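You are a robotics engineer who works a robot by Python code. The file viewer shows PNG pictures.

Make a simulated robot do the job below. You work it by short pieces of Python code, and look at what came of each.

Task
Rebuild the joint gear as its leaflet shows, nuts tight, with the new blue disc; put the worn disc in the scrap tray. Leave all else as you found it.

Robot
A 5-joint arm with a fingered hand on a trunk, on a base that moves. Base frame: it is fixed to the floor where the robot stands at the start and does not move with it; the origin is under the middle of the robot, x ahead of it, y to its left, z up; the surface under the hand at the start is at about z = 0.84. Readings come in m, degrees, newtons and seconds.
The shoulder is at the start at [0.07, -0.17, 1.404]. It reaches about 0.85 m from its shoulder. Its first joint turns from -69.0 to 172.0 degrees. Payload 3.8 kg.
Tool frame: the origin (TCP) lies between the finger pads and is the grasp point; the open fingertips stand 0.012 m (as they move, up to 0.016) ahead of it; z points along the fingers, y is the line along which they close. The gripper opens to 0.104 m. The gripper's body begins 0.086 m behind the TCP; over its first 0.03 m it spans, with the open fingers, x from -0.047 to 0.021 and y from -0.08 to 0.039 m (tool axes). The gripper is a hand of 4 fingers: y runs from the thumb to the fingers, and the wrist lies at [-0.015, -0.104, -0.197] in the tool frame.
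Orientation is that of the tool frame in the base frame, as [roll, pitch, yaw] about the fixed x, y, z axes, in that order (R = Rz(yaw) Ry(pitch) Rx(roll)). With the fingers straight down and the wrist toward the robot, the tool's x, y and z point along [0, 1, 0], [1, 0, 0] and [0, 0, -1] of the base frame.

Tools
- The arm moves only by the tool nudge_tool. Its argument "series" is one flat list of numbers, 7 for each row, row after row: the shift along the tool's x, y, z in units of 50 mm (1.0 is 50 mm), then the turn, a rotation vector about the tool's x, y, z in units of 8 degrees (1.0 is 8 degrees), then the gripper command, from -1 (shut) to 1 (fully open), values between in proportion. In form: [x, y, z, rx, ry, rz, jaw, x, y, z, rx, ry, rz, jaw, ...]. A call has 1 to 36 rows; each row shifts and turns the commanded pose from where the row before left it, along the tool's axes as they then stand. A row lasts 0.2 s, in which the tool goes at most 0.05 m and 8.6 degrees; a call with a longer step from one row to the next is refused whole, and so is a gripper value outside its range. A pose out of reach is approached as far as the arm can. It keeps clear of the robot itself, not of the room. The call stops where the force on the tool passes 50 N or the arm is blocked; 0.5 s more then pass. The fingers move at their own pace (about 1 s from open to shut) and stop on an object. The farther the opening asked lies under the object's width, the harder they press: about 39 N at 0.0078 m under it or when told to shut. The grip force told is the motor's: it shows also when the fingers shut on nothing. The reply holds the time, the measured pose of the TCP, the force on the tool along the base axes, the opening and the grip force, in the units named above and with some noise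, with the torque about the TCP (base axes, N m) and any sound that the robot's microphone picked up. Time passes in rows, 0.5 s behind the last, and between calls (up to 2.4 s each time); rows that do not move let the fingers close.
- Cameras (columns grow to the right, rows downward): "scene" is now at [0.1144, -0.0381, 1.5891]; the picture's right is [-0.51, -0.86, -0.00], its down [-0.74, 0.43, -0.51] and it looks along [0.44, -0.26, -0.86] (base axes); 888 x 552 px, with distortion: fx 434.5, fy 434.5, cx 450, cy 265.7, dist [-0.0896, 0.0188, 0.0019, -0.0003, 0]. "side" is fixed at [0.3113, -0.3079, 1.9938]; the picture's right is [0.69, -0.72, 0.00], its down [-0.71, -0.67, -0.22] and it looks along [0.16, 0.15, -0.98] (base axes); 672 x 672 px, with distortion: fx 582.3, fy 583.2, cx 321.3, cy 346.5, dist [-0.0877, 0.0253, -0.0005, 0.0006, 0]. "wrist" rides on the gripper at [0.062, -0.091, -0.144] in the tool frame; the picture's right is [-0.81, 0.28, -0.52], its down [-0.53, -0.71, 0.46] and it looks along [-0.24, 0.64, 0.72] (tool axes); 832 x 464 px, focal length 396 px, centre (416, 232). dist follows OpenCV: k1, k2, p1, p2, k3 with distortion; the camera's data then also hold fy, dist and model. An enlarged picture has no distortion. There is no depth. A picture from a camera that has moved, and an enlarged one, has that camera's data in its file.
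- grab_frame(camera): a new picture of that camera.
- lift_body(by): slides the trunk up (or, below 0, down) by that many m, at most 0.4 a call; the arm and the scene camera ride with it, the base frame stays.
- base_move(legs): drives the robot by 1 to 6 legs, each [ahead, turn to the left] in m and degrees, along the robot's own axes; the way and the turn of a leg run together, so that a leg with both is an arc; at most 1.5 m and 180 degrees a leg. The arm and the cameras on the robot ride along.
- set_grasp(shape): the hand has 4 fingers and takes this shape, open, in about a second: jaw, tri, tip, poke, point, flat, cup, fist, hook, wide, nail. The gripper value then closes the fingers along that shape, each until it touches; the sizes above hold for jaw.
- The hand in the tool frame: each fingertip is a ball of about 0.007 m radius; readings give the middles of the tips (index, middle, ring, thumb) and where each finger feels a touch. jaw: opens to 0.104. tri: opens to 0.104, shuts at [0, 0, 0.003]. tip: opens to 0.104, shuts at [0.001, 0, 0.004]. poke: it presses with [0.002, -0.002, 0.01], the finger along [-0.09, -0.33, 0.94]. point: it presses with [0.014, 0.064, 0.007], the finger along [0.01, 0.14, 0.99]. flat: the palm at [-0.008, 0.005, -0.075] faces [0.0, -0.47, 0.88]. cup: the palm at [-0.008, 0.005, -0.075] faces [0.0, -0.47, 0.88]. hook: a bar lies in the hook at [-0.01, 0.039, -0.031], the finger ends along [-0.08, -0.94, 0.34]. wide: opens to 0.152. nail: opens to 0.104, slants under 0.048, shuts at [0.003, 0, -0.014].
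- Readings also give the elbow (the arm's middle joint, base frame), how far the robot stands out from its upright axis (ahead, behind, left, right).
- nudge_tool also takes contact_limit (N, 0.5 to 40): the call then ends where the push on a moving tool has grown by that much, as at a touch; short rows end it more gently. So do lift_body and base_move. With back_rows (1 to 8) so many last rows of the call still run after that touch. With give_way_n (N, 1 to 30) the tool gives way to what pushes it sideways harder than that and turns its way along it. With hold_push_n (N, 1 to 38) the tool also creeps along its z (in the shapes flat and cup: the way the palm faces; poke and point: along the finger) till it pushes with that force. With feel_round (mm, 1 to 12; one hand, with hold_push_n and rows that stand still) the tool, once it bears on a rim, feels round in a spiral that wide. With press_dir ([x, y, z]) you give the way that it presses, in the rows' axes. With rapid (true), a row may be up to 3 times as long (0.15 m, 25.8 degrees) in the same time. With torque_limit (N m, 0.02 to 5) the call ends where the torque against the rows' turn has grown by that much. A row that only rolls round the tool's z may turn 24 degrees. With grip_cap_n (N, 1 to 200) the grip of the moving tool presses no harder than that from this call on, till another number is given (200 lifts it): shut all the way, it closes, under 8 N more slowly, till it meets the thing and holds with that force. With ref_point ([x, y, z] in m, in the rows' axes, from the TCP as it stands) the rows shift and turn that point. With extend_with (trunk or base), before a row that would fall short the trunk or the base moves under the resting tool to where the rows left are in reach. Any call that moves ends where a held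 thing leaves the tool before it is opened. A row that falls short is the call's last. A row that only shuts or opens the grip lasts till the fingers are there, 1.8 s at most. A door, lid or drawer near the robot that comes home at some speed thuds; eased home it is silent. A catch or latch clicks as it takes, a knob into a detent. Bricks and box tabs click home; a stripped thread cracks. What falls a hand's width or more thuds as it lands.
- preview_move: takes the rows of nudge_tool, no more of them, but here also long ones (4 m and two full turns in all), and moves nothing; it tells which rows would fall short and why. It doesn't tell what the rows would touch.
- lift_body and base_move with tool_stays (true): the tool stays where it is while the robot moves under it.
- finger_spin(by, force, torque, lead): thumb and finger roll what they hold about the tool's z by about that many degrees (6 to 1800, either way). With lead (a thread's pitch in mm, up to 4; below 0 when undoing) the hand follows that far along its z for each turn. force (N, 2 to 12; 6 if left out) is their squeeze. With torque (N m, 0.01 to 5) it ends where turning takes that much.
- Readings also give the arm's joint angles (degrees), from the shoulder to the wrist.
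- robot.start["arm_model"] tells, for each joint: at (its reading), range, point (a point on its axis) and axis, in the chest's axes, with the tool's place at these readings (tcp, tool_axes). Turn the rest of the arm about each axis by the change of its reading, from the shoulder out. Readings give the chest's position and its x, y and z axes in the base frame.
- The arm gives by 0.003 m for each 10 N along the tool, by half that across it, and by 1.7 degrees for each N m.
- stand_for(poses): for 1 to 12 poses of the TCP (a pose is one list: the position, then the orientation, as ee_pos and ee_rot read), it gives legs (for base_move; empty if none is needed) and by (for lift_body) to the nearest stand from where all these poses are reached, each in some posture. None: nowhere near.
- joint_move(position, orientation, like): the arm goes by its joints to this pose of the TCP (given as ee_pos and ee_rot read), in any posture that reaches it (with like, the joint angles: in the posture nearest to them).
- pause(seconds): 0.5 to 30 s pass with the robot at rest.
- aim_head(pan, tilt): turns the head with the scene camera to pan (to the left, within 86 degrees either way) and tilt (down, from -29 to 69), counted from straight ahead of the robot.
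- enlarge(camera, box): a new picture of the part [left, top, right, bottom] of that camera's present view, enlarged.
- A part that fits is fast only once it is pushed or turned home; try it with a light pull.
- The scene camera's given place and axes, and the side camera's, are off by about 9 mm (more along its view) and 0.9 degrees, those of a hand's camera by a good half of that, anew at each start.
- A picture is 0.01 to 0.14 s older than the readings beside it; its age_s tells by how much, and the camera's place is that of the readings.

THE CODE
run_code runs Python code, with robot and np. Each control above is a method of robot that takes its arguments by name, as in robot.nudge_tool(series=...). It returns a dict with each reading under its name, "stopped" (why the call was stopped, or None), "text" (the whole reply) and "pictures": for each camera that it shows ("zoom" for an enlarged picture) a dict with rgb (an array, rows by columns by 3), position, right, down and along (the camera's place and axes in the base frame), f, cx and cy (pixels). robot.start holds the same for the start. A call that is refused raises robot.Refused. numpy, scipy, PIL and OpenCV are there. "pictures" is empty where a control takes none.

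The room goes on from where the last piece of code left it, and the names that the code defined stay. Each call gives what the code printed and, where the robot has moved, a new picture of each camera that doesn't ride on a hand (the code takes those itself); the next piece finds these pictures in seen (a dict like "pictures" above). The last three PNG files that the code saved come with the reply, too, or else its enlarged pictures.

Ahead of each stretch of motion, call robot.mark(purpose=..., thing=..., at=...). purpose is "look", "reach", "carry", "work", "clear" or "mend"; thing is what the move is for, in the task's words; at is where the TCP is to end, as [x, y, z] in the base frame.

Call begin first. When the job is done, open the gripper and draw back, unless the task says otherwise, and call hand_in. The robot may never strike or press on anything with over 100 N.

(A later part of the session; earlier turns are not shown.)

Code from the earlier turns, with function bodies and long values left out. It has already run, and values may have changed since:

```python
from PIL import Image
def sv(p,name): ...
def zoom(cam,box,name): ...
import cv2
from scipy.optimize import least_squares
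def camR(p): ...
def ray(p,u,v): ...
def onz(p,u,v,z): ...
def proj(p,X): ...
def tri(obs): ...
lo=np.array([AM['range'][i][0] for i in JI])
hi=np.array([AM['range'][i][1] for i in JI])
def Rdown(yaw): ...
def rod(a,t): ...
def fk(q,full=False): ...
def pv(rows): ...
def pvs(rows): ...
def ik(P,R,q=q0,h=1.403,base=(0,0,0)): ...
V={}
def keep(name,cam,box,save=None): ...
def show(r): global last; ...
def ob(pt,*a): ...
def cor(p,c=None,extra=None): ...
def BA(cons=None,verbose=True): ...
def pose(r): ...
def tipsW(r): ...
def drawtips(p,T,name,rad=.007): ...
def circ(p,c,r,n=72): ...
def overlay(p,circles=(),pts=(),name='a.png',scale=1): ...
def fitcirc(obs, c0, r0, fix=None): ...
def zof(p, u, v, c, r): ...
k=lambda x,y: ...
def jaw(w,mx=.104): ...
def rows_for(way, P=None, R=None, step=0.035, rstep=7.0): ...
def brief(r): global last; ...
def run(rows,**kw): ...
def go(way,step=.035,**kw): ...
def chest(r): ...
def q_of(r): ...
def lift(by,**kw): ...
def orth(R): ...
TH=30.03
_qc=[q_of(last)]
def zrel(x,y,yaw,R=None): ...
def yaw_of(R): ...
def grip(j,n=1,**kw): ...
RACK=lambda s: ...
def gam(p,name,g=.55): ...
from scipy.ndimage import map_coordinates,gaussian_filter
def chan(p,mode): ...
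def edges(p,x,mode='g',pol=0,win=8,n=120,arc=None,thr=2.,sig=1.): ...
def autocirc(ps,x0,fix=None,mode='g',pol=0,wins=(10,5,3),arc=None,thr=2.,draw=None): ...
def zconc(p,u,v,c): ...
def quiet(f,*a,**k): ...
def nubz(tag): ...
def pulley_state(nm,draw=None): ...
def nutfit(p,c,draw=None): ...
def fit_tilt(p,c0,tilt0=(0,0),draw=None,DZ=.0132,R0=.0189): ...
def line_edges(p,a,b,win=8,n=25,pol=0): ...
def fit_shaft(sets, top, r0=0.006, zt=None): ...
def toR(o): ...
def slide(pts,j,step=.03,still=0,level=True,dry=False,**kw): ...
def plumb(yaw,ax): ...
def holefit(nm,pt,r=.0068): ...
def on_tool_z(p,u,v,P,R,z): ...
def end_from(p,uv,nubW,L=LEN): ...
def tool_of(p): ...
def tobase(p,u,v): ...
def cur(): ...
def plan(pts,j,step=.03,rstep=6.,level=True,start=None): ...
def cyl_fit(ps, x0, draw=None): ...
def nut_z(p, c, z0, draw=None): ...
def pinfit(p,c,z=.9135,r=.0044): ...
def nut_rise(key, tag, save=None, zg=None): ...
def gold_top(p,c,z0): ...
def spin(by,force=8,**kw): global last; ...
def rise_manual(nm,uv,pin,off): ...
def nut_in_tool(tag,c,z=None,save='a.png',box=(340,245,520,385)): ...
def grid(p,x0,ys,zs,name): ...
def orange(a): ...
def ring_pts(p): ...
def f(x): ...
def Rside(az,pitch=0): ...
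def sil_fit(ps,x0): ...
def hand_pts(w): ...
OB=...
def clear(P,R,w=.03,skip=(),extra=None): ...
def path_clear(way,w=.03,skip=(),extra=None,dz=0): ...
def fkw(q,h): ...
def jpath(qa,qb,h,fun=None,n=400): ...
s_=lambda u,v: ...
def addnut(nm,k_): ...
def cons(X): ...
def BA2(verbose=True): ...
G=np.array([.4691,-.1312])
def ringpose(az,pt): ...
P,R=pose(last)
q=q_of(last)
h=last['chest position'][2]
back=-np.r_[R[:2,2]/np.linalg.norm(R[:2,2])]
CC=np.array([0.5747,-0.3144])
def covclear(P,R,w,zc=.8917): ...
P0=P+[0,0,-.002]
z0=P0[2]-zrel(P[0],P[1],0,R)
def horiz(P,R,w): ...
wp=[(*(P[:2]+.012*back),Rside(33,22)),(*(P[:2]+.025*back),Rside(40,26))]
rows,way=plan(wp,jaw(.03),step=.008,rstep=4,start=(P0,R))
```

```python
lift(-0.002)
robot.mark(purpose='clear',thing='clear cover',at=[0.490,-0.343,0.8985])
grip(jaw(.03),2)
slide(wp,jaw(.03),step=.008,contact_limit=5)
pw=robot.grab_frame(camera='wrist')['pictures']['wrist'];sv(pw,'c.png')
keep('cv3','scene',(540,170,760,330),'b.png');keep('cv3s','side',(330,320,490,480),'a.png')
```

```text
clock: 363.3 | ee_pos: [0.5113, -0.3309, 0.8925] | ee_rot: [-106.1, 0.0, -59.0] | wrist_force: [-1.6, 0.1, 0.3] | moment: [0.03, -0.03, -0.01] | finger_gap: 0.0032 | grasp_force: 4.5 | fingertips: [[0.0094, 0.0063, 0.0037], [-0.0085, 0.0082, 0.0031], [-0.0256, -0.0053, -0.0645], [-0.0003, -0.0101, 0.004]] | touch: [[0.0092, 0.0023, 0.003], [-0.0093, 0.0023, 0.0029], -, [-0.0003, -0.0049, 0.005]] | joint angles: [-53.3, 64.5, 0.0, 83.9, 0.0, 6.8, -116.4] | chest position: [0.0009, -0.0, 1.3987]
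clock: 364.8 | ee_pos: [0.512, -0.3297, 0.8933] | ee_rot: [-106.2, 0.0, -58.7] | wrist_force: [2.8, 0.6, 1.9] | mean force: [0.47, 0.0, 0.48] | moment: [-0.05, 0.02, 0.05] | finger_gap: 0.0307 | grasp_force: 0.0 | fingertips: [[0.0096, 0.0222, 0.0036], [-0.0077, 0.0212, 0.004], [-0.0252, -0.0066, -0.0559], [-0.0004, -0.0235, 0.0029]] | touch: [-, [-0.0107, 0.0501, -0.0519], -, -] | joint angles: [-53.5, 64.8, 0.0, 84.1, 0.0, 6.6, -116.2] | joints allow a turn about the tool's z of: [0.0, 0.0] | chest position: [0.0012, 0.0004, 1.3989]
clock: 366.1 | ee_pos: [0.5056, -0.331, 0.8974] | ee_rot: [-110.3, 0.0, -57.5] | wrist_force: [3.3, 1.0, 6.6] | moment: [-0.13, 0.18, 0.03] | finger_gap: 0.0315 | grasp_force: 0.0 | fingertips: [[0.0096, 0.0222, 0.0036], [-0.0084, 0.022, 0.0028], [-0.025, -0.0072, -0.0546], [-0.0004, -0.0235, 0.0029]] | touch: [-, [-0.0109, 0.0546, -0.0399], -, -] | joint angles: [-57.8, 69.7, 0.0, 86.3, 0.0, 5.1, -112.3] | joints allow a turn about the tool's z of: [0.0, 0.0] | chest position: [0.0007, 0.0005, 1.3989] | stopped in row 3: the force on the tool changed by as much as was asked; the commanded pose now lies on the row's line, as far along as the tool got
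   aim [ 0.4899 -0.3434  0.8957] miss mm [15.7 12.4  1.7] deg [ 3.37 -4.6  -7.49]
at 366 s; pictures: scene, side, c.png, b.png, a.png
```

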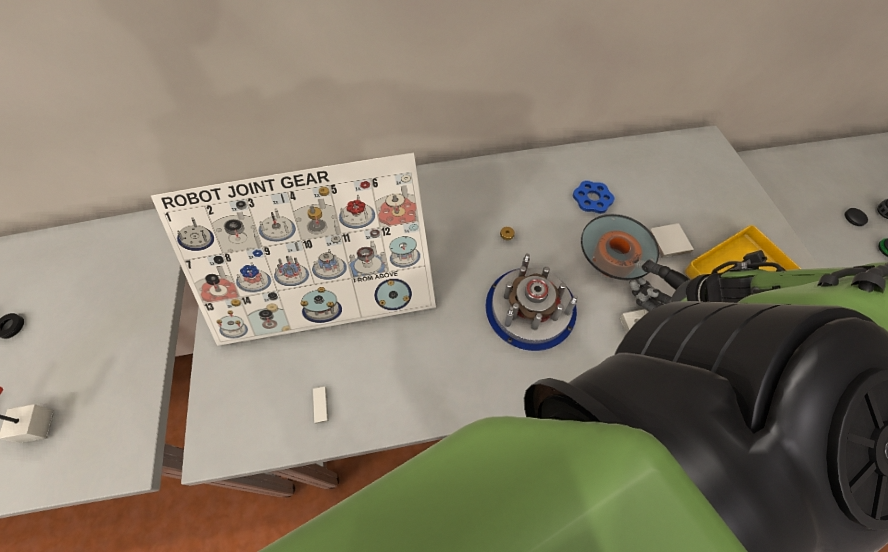

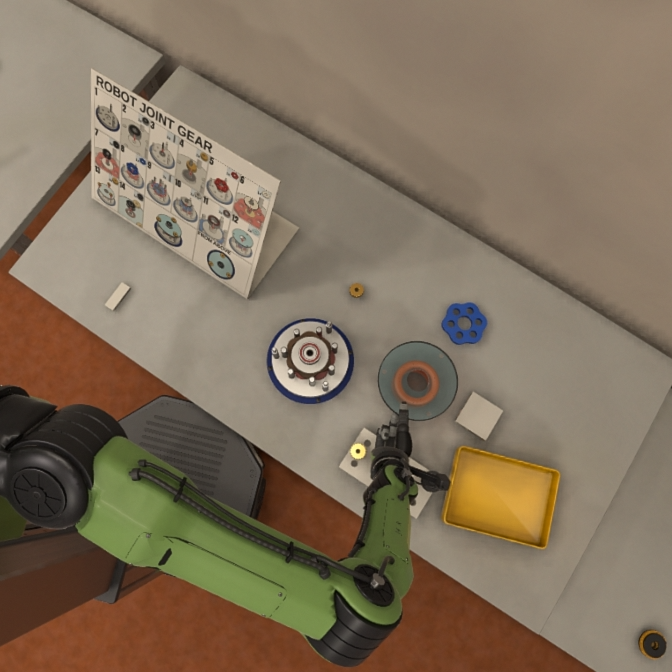

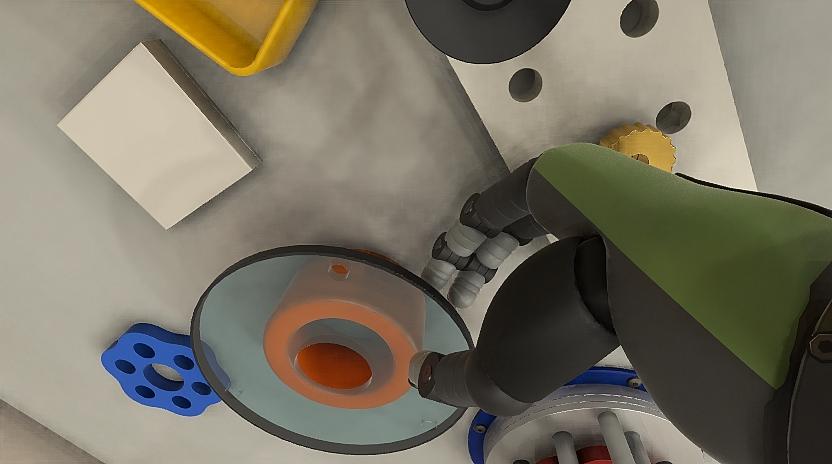

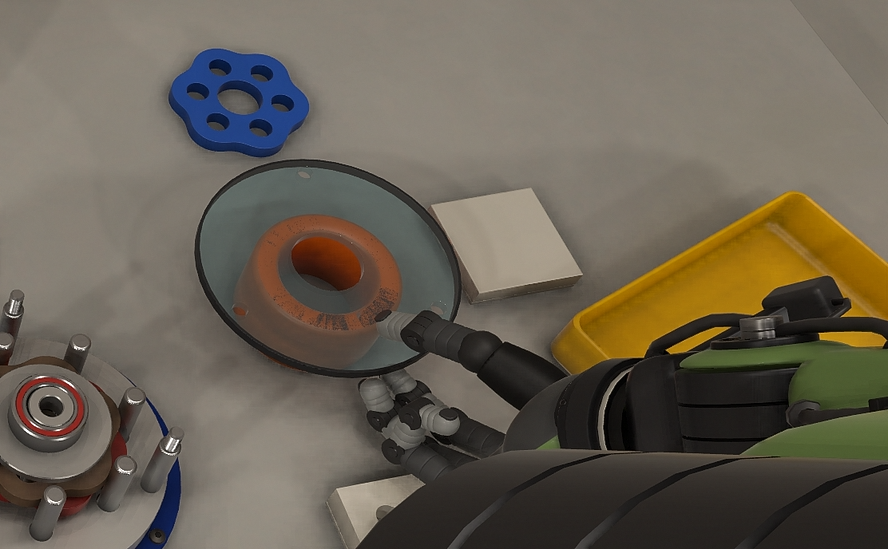

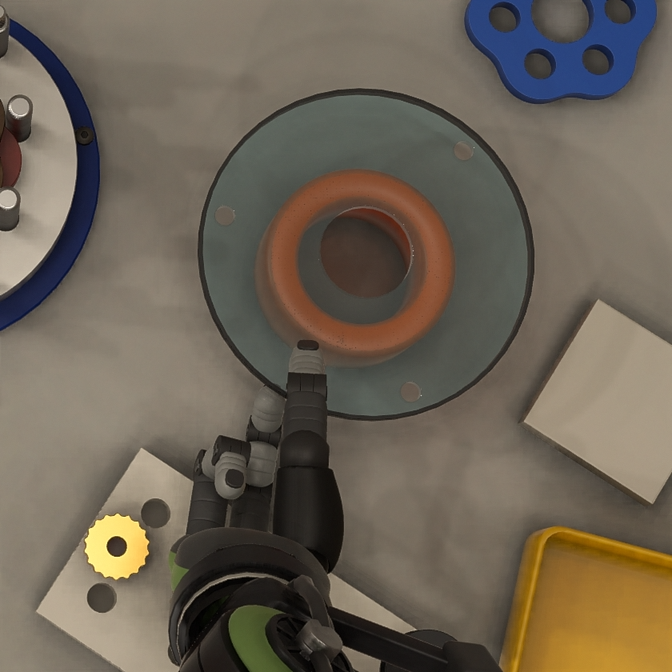

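```python
def hand_pts(w):
    a=w/2+.007;L=[]
    for x in (.009,-.009): L+=[(x,a,.004,.007),(x,a+.008,-.012,.009),(x,.034+.25*w,-.03,.010),(x,.038+.2*w,-.043,.011),(x,.03,-.075,.014)]
    L+=[(-.028,.025,-.04,.011),(-.028,.022,-.075,.014),(0,-a,.003,.008),(0,-a-.013,-.009,.010),(0,-.035-.3*w,-.04,.014),(0,-.04,-.075,.024),(-.013,0,-.10,.034),(-.013,-.04,-.125,.036),(-.015,-.07,-.155,.045),(-.015,-.104,-.197,.06),(.062,-.091,-.144,.026)]
    return np.array(L)
P,R=pose(last);q=q_of(last)
xc=autocirc([V['cv3s']],[0.575,-0.3144,0.8955,0.0761],fix={2:0.8935},pol=1,wins=(12,6,3)); CC=xc[:2]
print(P+R@np.array([-0.0109,0.0546,-0.0399]),'touch');print(covclear(P,R,.03),horiz(P,R,.03),{k:round(v,3) for k,v in clear(P,R,.03).items() if v<.02})
P1=P+[0,0,.003]
for wp in ([(*(P[:2]+.009*back),Rside(37,25))],[(*(P[:2]+.011*back),Rside(38,26))]):
  rows,way=plan(wp,jaw(.03),step=.006,rstep=4,start=(P1,R))
  for w in way:
    c=clear(np.array(w[0]),w[1],.03);print(np.round(w[0],4),min(c,key=c.get),round(min(c.values()),4),covclear(np.array(w[0]),w[1],.03),horiz(np.array(w[0]),w[1],.03))
```

```text
circ [ 0.5753 -0.3145  0.8935  0.0772] inliers 78 / 115
[ 0.4522 -0.3521  0.86  ] touch
(0.0056, 0) -0.0105 {'ring': 0.017, 'nutC': 0.007, 'nutB': 0.019, 'rack': -0.001, 'bench': 0.018}
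[ 0.5017 -0.3333  0.9021] rack 0.0055 (0.0009, 0) -0.0056
[ 0.4979 -0.3356  0.903 ] rack 0.0073 (0.0022, 0) -0.0007
[ 0.5025 -0.3329  0.9018] rack 0.0048 (0.0011, 0) -0.0065
[ 0.4993 -0.3348  0.9027] rack 0.0069 (0.0013, 0) -0.0025
[ 0.4962 -0.3367  0.9031] rack 0.0077 (0.0037, 0) 0.0015
at 366 s; pictures: none, as the robot has not moved
```

```python
P1=P+[0,0,.002]
for wp in ([(*(P[:2]+.016*back),Rside(39,27))],[(*(P[:2]+.007*back),Rside(35,23)),(*(P[:2]+.016*back),Rside(42,28))],[(*(P[:2]+.007*back),Rside(34,23)),(*(P[:2]+.015*back),Rside(41,29))]):
  rows,way=plan(wp,jaw(.03),step=.006,rstep=4,start=(P1,R));print()
  for w in way:
    c=clear(np.array(w[0]),w[1],.03);print(np.round(w[0],4),min(c,key=c.get),round(min(c.values()),4),covclear(np.array(w[0]),w[1],.03),horiz(np.array(w[0]),w[1],.03))
  print(_qc[0])
```

```text
[ 0.501  -0.3337  0.9005] rack 0.0038 (0.0026, 0) -0.0048
[ 0.4965 -0.3365  0.9009] rack 0.0047 (0.0048, 0) 0.0009
[ 0.4919 -0.3392  0.9008] rack 0.006 (0.0091, 0) 0.0066
[ -65.1262   77.7766   86.9002    7.1209 -110.3243]
Traceback (most recent call last):
  File "code101", line 3, in <module>
    rows,way=plan(wp,jaw(.03),step=.006,rstep=4,start=(P1,R));print()
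             ~~~~^^^^^^^^^^^^^^^^^^^^^^^^^^^^^^^^^^^^^^^^^^^^
  File "code59", line 5, in plan
    def plan(pts,j,step=.03,rstep=6.,level=True,start=None): return _plan0(pts,j,step,rstep,level,cur() if start is None else start)
                                                                    ~~~~~~^^^^^^^^^^^^^^^^^^^^^^^^^^^^^^^^^^^^^^^^^^^^^^^^^^^^^^^^^^
  File "code53", line 11, in plan
    qs=_qc[0]; m=8; zs=[za]+[z0+zrel(*(a+(b-a)*k/m),0,sl(k/m).as_matrix()) for k in range(1,m+1)]; _qc[0]=qs
                                ~~~~^^^^^^^^^^^^^^^^^^^^^^^^^^^^^^^^^^^^^^
  File "code28", line 6, in zrel
    if e>.3: raise Exception(f'unreachable {x:.3f} {y:.3f} {yaw} e={e:.1f} q={q.round(0)}')
             ^^^^^^^^^^^^^^^^^^^^^^^^^^^^^^^^^^^^^^^^^^^^^^^^^^^^^^^^^^^^^^^^^^^^^^^^^^^^^^
Exception: unreachable 0.492 -0.339 0 e=2.3 q=[ -66.   79.   86.    9. -112.]
at 366 s; pictures: none, as the robot has not moved
```

```python
robot.mark(purpose='clear',thing='clear cover',at=[0.492,-0.339,0.901])
lift(0.003)
slide([(*(P[:2]+.016*back),Rside(39,27))],jaw(.03),step=.006,contact_limit=5)
P,R=pose(last);print(covclear(P,R,.03),horiz(P,R,.03),{k:round(v,3) for k,v in clear(P,R,.03).items() if v<.02})
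pw=robot.grab_frame(camera='wrist')['pictures']['wrist'];sv(pw,'c.png')
keep('cv4s','side',(330,320,490,480),'a.png')
```

```text
clock: 366.9 | ee_pos: [0.5059, -0.3345, 0.898] | ee_rot: [-110.3, 0.0, -57.5] | wrist_force: [2.6, -0.3, 2.4] | moment: [-0.06, 0.09, 0.05] | finger_gap: 0.0322 | grasp_force: 0.0 | fingertips: [[0.0096, 0.0222, 0.0036], [-0.0094, 0.0254, 0.0047], [-0.025, -0.0072, -0.0546], [-0.0004, -0.0235, 0.0029]] | touch: [-, [-0.0118, 0.056, -0.039], -, -] | joint angles: [-57.7, 69.6, 0.0, 86.2, 0.0, 5.1, -112.5] | chest position: [-0.0001, 0.0007, 1.3996]
clock: 368.2 | ee_pos: [0.4904, -0.339, 0.8999] | ee_rot: [-116.8, -0.1, -50.9] | wrist_force: [0.7, -0.1, 0.0] | moment: [-0.02, -0.01, 0.01] | finger_gap: 0.0315 | grasp_force: 0.0 | fingertips: [[0.0096, 0.0222, 0.0036], [-0.0093, 0.0225, 0.0044], [-0.025, -0.0072, -0.0546], [-0.0004, -0.0235, 0.0029]] | joint angles: [-65.0, 77.3, 0.0, 87.1, 0.0, 6.9, -111.0] | joints allow a turn about the tool's z of: [0.0, 0.0] | chest position: [-0.0004, 0.0004, 1.3998]
   aim [ 0.4919 -0.3392  0.9001] miss mm [-1.5  0.2 -0.2] deg [ 0.05 -0.22  0.1 ]
(0.0106, 0) 0.0078 {'nutC': 0.005, 'rack': 0.005}
at 368 s; pictures: scene, side, c.png, a.png
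```

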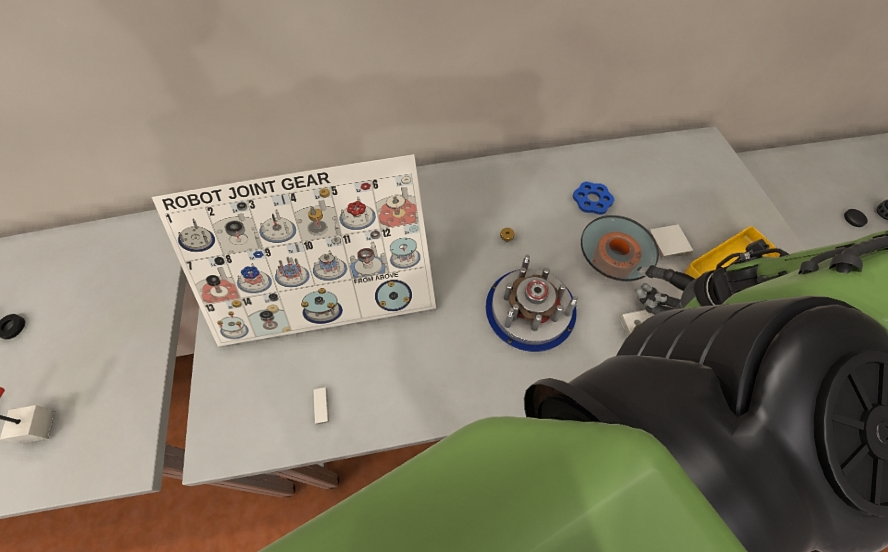

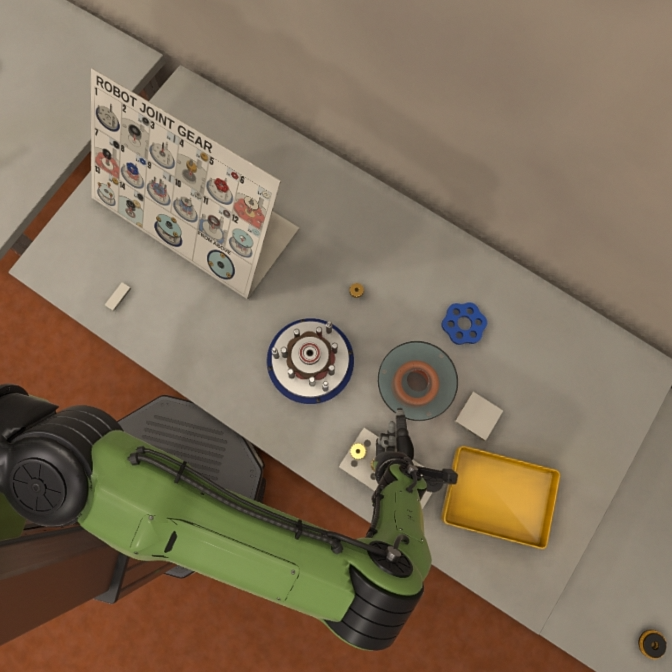

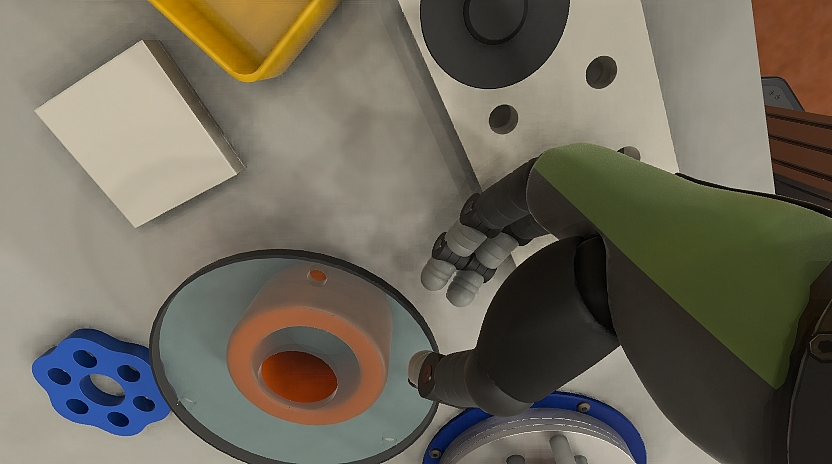

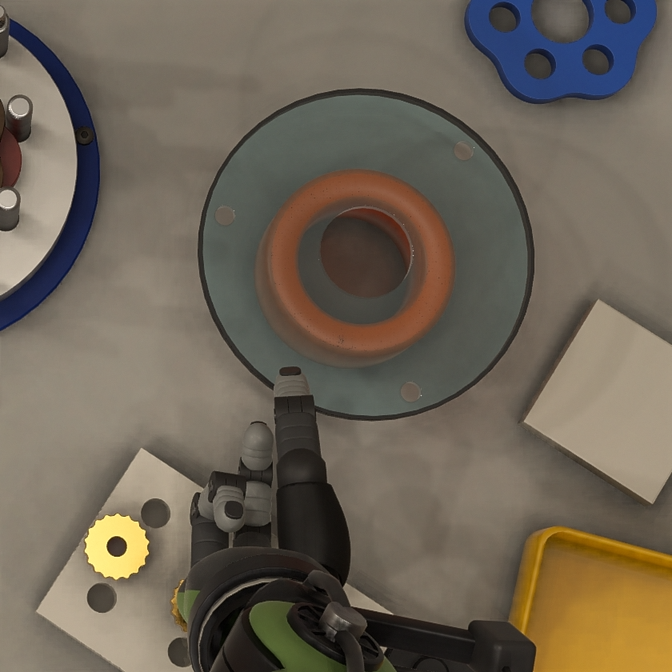

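```python
keep('g1s','side',(262,312,358,408),'a.png');keep('g1c','scene',(455,245,610,355),'b.png')
gam(V['g1s'],'a.png',.75);gam(V['g1c'],'b.png',.75)
keep('lf','side',(86,60,286,300),'c.png')
```

```text
at 368 s; pictures: a.png, b.png, c.png
```

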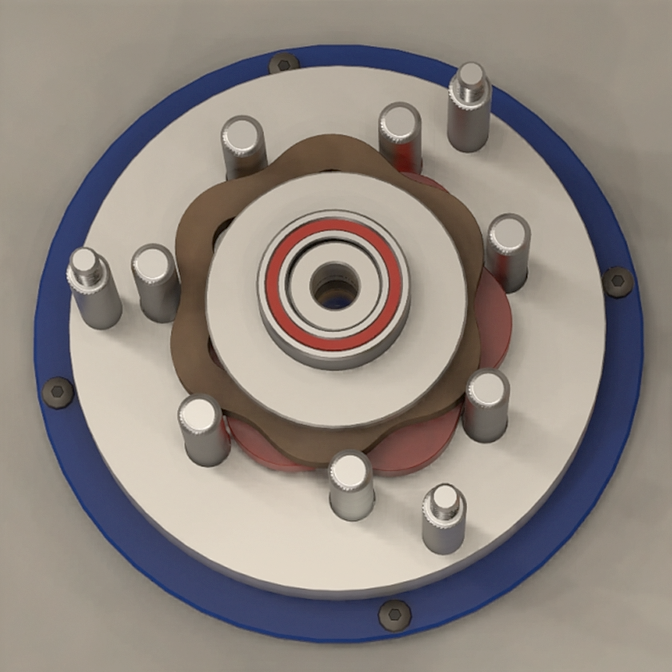

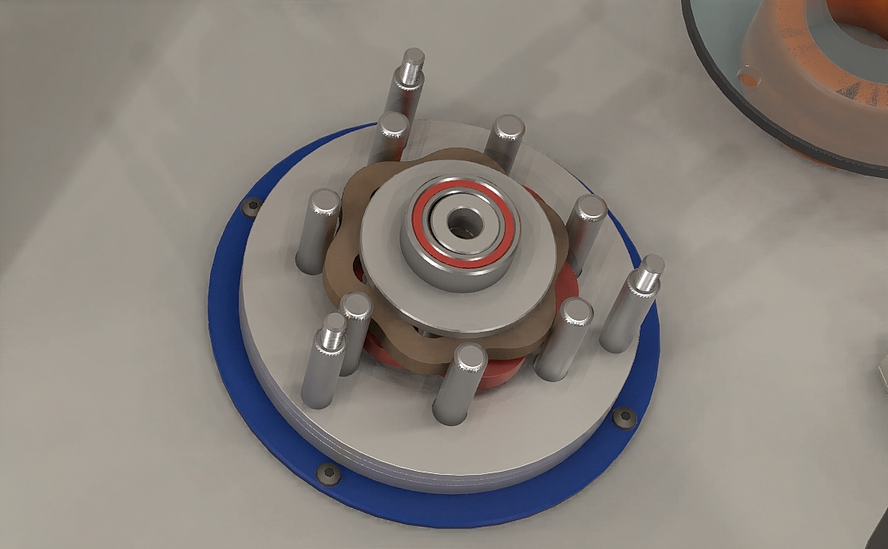

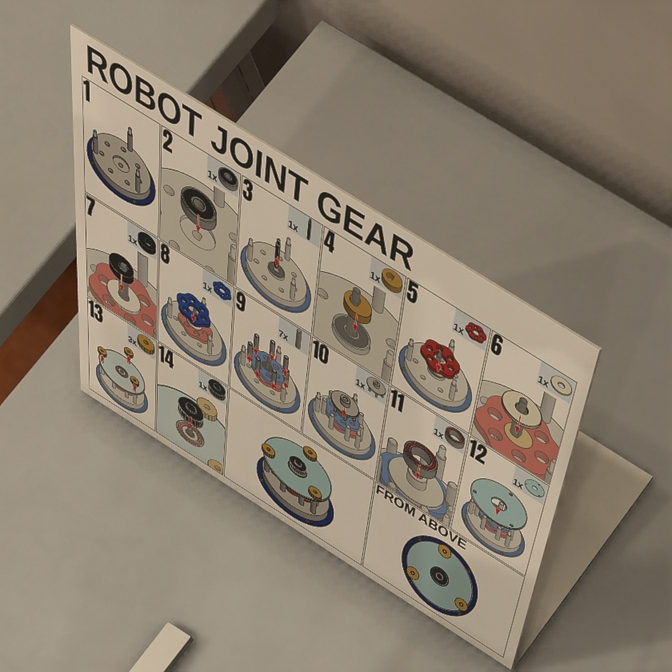

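```python
keep('lf2','scene',(190,232,340,325),'a.png');keep('lf3','scene',(290,200,440,293),'b.png')
ps=[V['g1s'],V['g1c']]
fl=autocirc(ps,[0.4691,-0.1312,0.902,0.0355],pol=-1,wins=(8,4,2.5))
br=autocirc(ps,[0.4691,-0.1312,0.913,0.0180],mode='r' if False else 'g',pol=1,wins=(5,3,2),draw='c.png')
```

```text
circ [ 0.4684 -0.1318  0.9014  0.0358] inliers 146 / 220
   circ [ 0.4688 -0.1309  0.9177  0.0187] inliers 144 / 213
at 368 s; pictures: a.png, b.png, c.png
```

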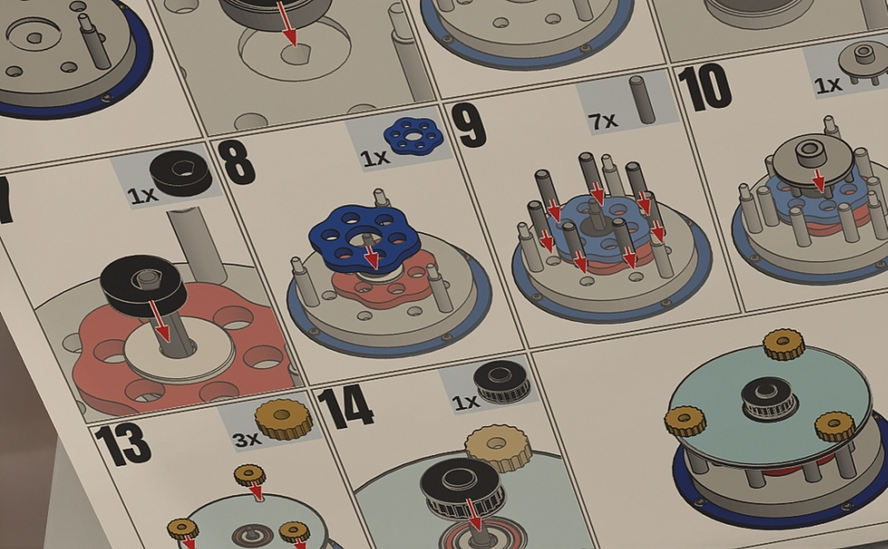

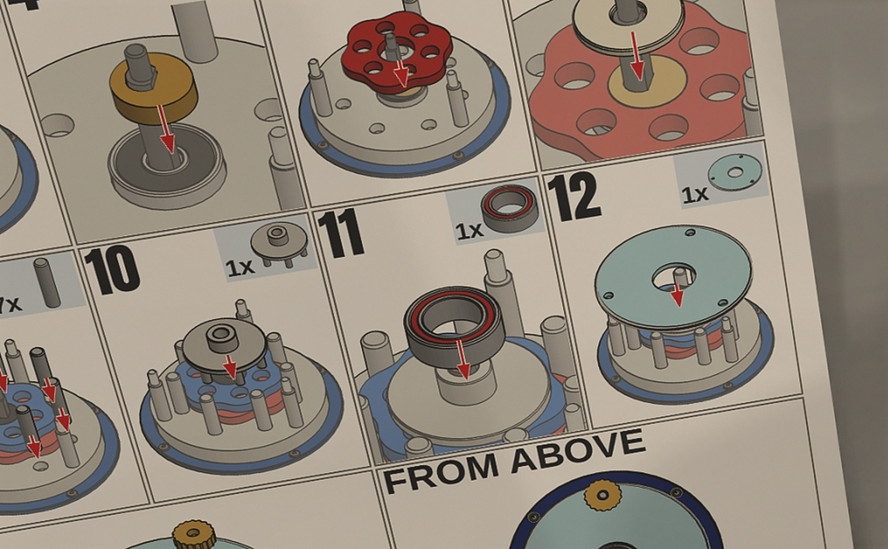

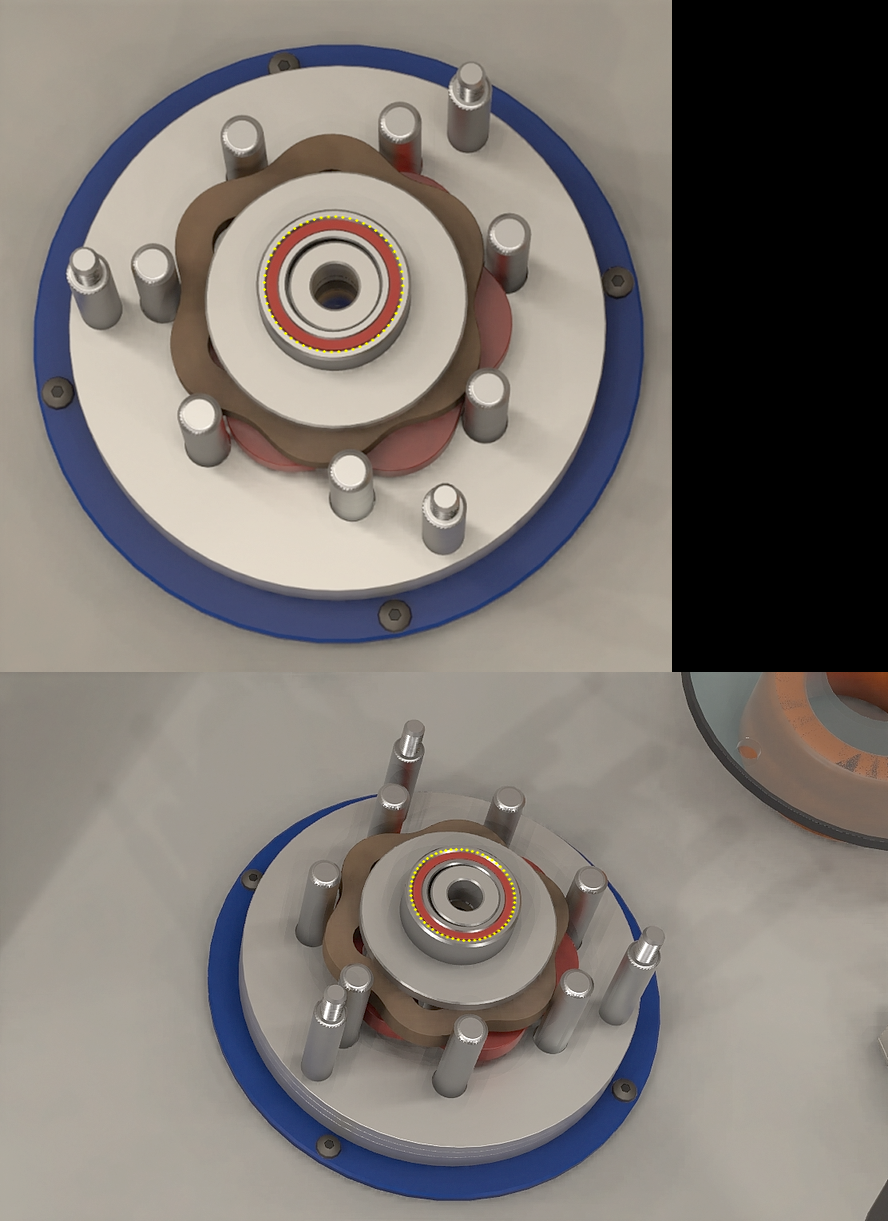

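```python
OB['cover']=('c',CC.copy(),0.077,0.8965)
def reach(x,y,z,yaws=range(60,200,10)):
    out=[]
    for yw in yaws:
        q,h,e=ik([x,y,z],Rdown(yw),q=np.array([-20,40,70,30,0.]),h=1.3,base=(0,0,TH))
        if e<.3: out.append((yw,round(h,3),q.round(0).tolist()))
    return out
print(lo,hi)
for r in reach(*G[:2],.91): print(r)
print('newdisc');
for r in reach(0.7403,-0.3065,.85): print(r)
# rectified top views
def rect(p,c,z,half=.07,n=700):
    g=np.linspace(-half,half,n);X,Y=np.meshgrid(g,g)
    W=np.c_[c[0]-Y.ravel(),c[1]-X.ravel(),np.full(n*n,z)]   # up = +x, left = +y
    U=proj(cor(p),W).astype(np.float32)
    return cv2.remap(np.asarray(p['rgb']).astype(np.uint8),U[:,0].reshape(n,n),U[:,1].reshape(n,n),cv2.INTER_CUBIC)
keep('nd_s','side',(432,292,496,356));keep('nd_c','scene',(558,172,628,222))
for z in (.8925,.895,.8975):
    pass
A=rect(V['g1s'],G,.8955);B=rect(V['g1c'],G,.8955)
Image.fromarray(np.hstack([A,B])).save('a.png')
Image.fromarray(np.hstack([rect(V['nd_s'],(0.7403,-0.3065),.8498),rect(V['nd_c'],(0.7403,-0.3065),.8498)])).save('b.png')
```

```text
[ -66.  -23.    2. -115. -172.] [170. 147. 144. 115. 172.]
(60, 1.246, [-43.0, 65.0, 88.0, 68.0, -62.0])
(70, 1.255, [-48.0, 73.0, 91.0, 63.0, -62.0])
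(80, 1.378, [-26.0, 37.0, 124.0, -74.0, 64.0])
(90, 1.444, [-26.0, 32.0, 111.0, -56.0, 52.0])
(120, 1.326, [-53.0, 90.0, 127.0, -37.0, 90.0])
(130, 1.335, [-53.0, 90.0, 123.0, -27.0, 82.0])
(140, 1.34, [-54.0, 92.0, 119.0, -17.0, 76.0])
(150, 1.34, [-55.0, 95.0, 115.0, -8.0, 71.0])
(160, 1.338, [-56.0, 99.0, 112.0, 1.0, 65.0])
(170, 1.335, [-58.0, 102.0, 109.0, 9.0, 60.0])
(180, 1.33, [-59.0, 107.0, 106.0, 17.0, 55.0])
(190, 1.325, [-60.0, 111.0, 103.0, 24.0, 50.0])
newdisc
(60, 1.021, [-13.0, 79.0, 51.0, 65.0, -52.0])
(110, 1.153, [-56.0, 113.0, 61.0, 23.0, 122.0])
(120, 1.121, [-53.0, 113.0, 56.0, 34.0, 113.0])
(130, 1.076, [-51.0, 114.0, 49.0, 48.0, 107.0])
at 368 s; pictures: a.png, b.png
```

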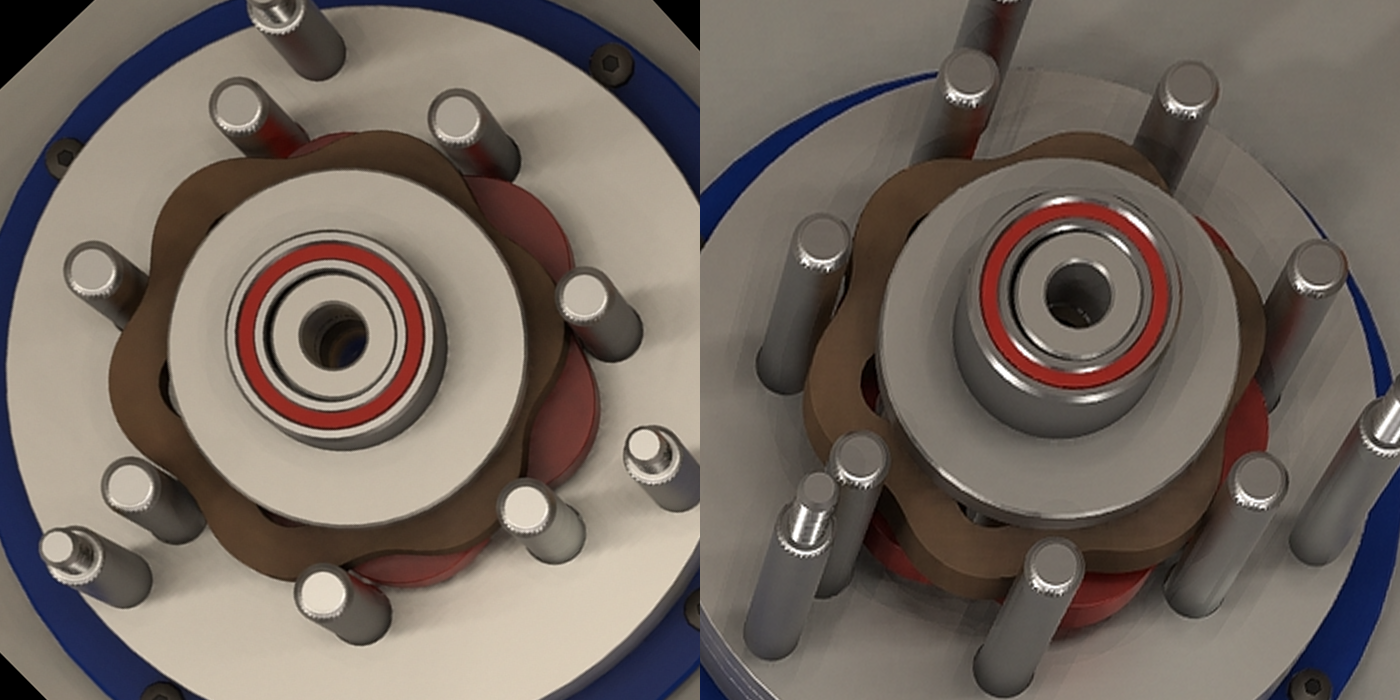

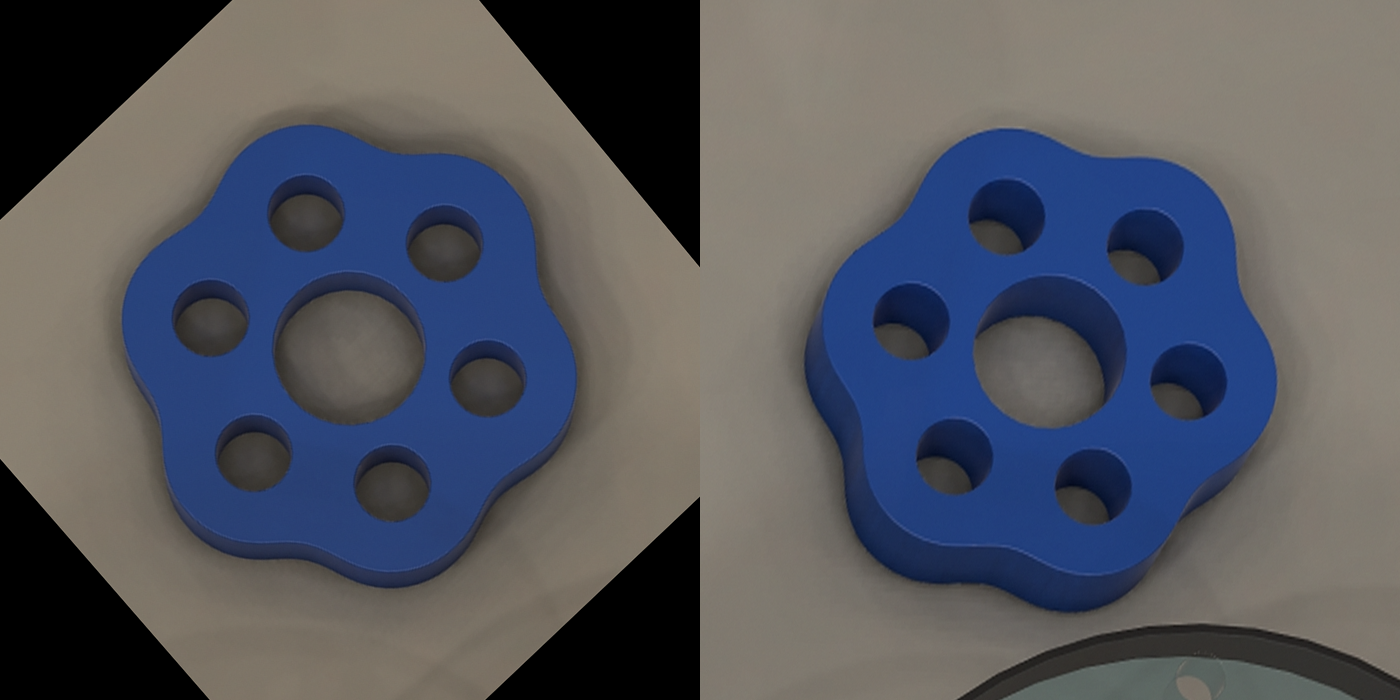

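```python
def outline(x,th,prof):
    # x: cx,cy,z,phase(deg); prof: r0,a1,a2,a3
    r=prof[0]+sum(prof[k]*np.cos(6*k*(th-np.radians(x[3]))) for k in range(1,len(prof)))
    return np.c_[x[0]+r*np.cos(th),x[1]+r*np.sin(th),np.full(len(th),x[2])]
def curve_edges(p,fun,th,mode,pol,win,thr=1.,sig=1.):
    I=gaussian_filter(chan(p,mode),sig);q=cor(p);X=fun(th);U=proj(q,X);T=proj(q,fun(th+.005))-U
    N=np.c_[T[:,1],-T[:,0]];N/=np.linalg.norm(N,axis=1)[:,None];c=X.mean(0)
    O=proj(q,X+(X-fun(th+np.pi))*.01)-U;N*=np.sign((N*O).sum(1))[:,None];s=np.arange(-win,win+.01,.25);out=[]
    for u,nn,t in zip(U,N,th):
        pp=u+s[:,None]*nn
        if pp.min()<1 or pp[:,0].max()>I.shape[1]-2 or pp[:,1].max()>I.shape[0]-2: continue
        g=np.gradient(map_coordinates(I,[pp[:,1],pp[:,0]],order=3,prefilter=False),.25);g=np.abs(g) if pol==0 else g*pol;i=g.argmax()
        if g[i]>thr and 0<i<len(s)-1: out.append(pp[i])
    return out
def far_th(p,x,lim=75,n=150):
    d=np.array(x[:2])-np.array(cor(p)['position'])[:2];a=np.arctan2(d[1],d[0]);return a+np.radians(np.linspace(-lim,lim,n))
def discfit(ps,x0,prof,mode,pol,freeprof=False,fixz=False,wins=(14,7,3),lim=80,draw=None):
    x=np.array(x0,float);prof=np.array(prof,float)
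    for w in wins:
        obs=[(p,curve_edges(p,lambda t:outline(x,t,prof),far_th(p,x,lim),mode,pol,w)) for p in ps]
        rays=[ray(cor(p),u,v) for p,l in obs for u,v in l];O=np.array([a for a,b in rays]);D=np.array([b for a,b in rays])
        def f(y):
            z=x[2] if fixz else y[2];pr=y[4:] if freeprof else prof
            Q=O+D*((z-O[:,2])/D[:,2])[:,None];d=Q[:,:2]-y[:2];t=np.arctan2(d[:,1],d[:,0])
            return np.r_[(np.linalg.norm(d,axis=1)-(pr[0]+sum(pr[k]*np.cos(6*k*(t-np.radians(y[3]))) for k in range(1,len(pr)))))*1000,(y[2]-x[2])*(1000 if fixz else 0)]
        y0=np.r_[x,prof] if freeprof else x
        s=least_squares(f,y0,x_scale=np.r_[.001,.001,.001,1,[.001]*(len(y0)-4)],loss='cauchy',f_scale=.03*w+.02);x=s.x[:4]
        if freeprof: prof=s.x[4:]
    print('   disc',x,prof if freeprof else '','inl',int((np.abs(s.fun)<.2).sum()),'/',len(s.fun))
    if draw:
        ims=[]
        for p in ps:
            im=(255*(np.asarray(p['rgb'])/255.)**.7).astype(np.uint8).copy()
            for u in proj(cor(p),outline(x,np.linspace(0,2*np.pi,150),prof)): cv2.circle(im,tuple(int(round(a*16)) for a in u),14,(255,255,0),-1,cv2.LINE_AA,4)
            ims.append(im)
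        H=max(i.shape[0] for i in ims);Image.fromarray(np.hstack([np.pad(i,((0,H-i.shape[0]),(0,0),(0,0))) for i in ims])).save(draw)
    return x,prof
ND,PROF=discfit([V['nd_s'],V['nd_c']],[.7403,-.3065,.8498,17.5],[.0425,.003,0,0],'blue',-1,True,True,draw='b.png')
brown=lambda a:(a[...,0]-a[...,2])/(a.sum(2)+10)*400-np.log(a.mean(2)+8)*40
WD,_=discfit([V['g1s'],V['g1c']],[G[0]-.001,G[1]+.003,.8955,38],PROF,'g',1,draw='a.png',lim=100)
print(WD[:2]-G[:2],np.hypot(*(WD[:2]-G[:2])),np.degrees(np.arctan2(*(WD[:2]-G[:2])[::-1])))
res=[]
for x in np.arange(.44,.72,.02):
  for y in np.arange(-.26,.03,.02):
    if np.hypot(x-G[0],y-G[1])<.125: continue
    q,h,e=ik([x,y,.85],Rdown(123),q=np.array([-53,90,120,-30,90.]),h=1.25,base=(0,0,TH))
    if e>.3: continue
    c=clear(np.array([x,y,.853]),Rdown(123),.055,skip=('bench',));k=min(c,key=c.get)
    if c[k]>.015: res.append((round(np.hypot(x-G[0],y-G[1]),3),round(x,2),round(y,2),round(h,3),k,round(c[k],3),q.round(0).tolist()))
for r in sorted(res)[:30]: print(r)
```

```text
disc [ 0.7405 -0.3063  0.8498 17.6144] [ 0.0435  0.003  -0.0003  0.    ] inl 188 / 301
   disc [ 0.4684 -0.1284  0.8951 41.3832]  inl 133 / 212
[-0.0007  0.0028] 0.0028909527473598394 104.12656268204844
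Traceback (most recent call last):
  File "code13", line 8, in ik
    s=least_squares(f,np.r_[np.clip(q,lo+.01,hi-.01),min(h,1.486)],bounds=(np.r_[lo,0.55],np.r_[hi,1.487]),x_scale=[1,1,1,1,1,.005],max_nfev=60)
  File "code13", line 6, in f
    p,r=fk(x[:5]);E=r@Rl.T
        ~~^^^^^^^
  File "code10", line 12, in fk
    Ri=rod(A[k],np.radians(q[k]-AT[k]));t=t+R@(p-Ri@p);R=R@Ri
  File "code10", line 7, in rod
    K=np.array([[0,-a[2],a[1]],[a[2],0,-a[0]],[-a[1],a[0],0]]);return np.eye(3)+np.sin(t)*K+(1-np.cos(t))*K@K
ValueError: setting an array element with a sequence. The requested array has an inhomogeneous shape after 2 dimensions. The detected shape was (3, 3) + inhomogeneous part.
at 368 s; pictures: b.png, a.png
```

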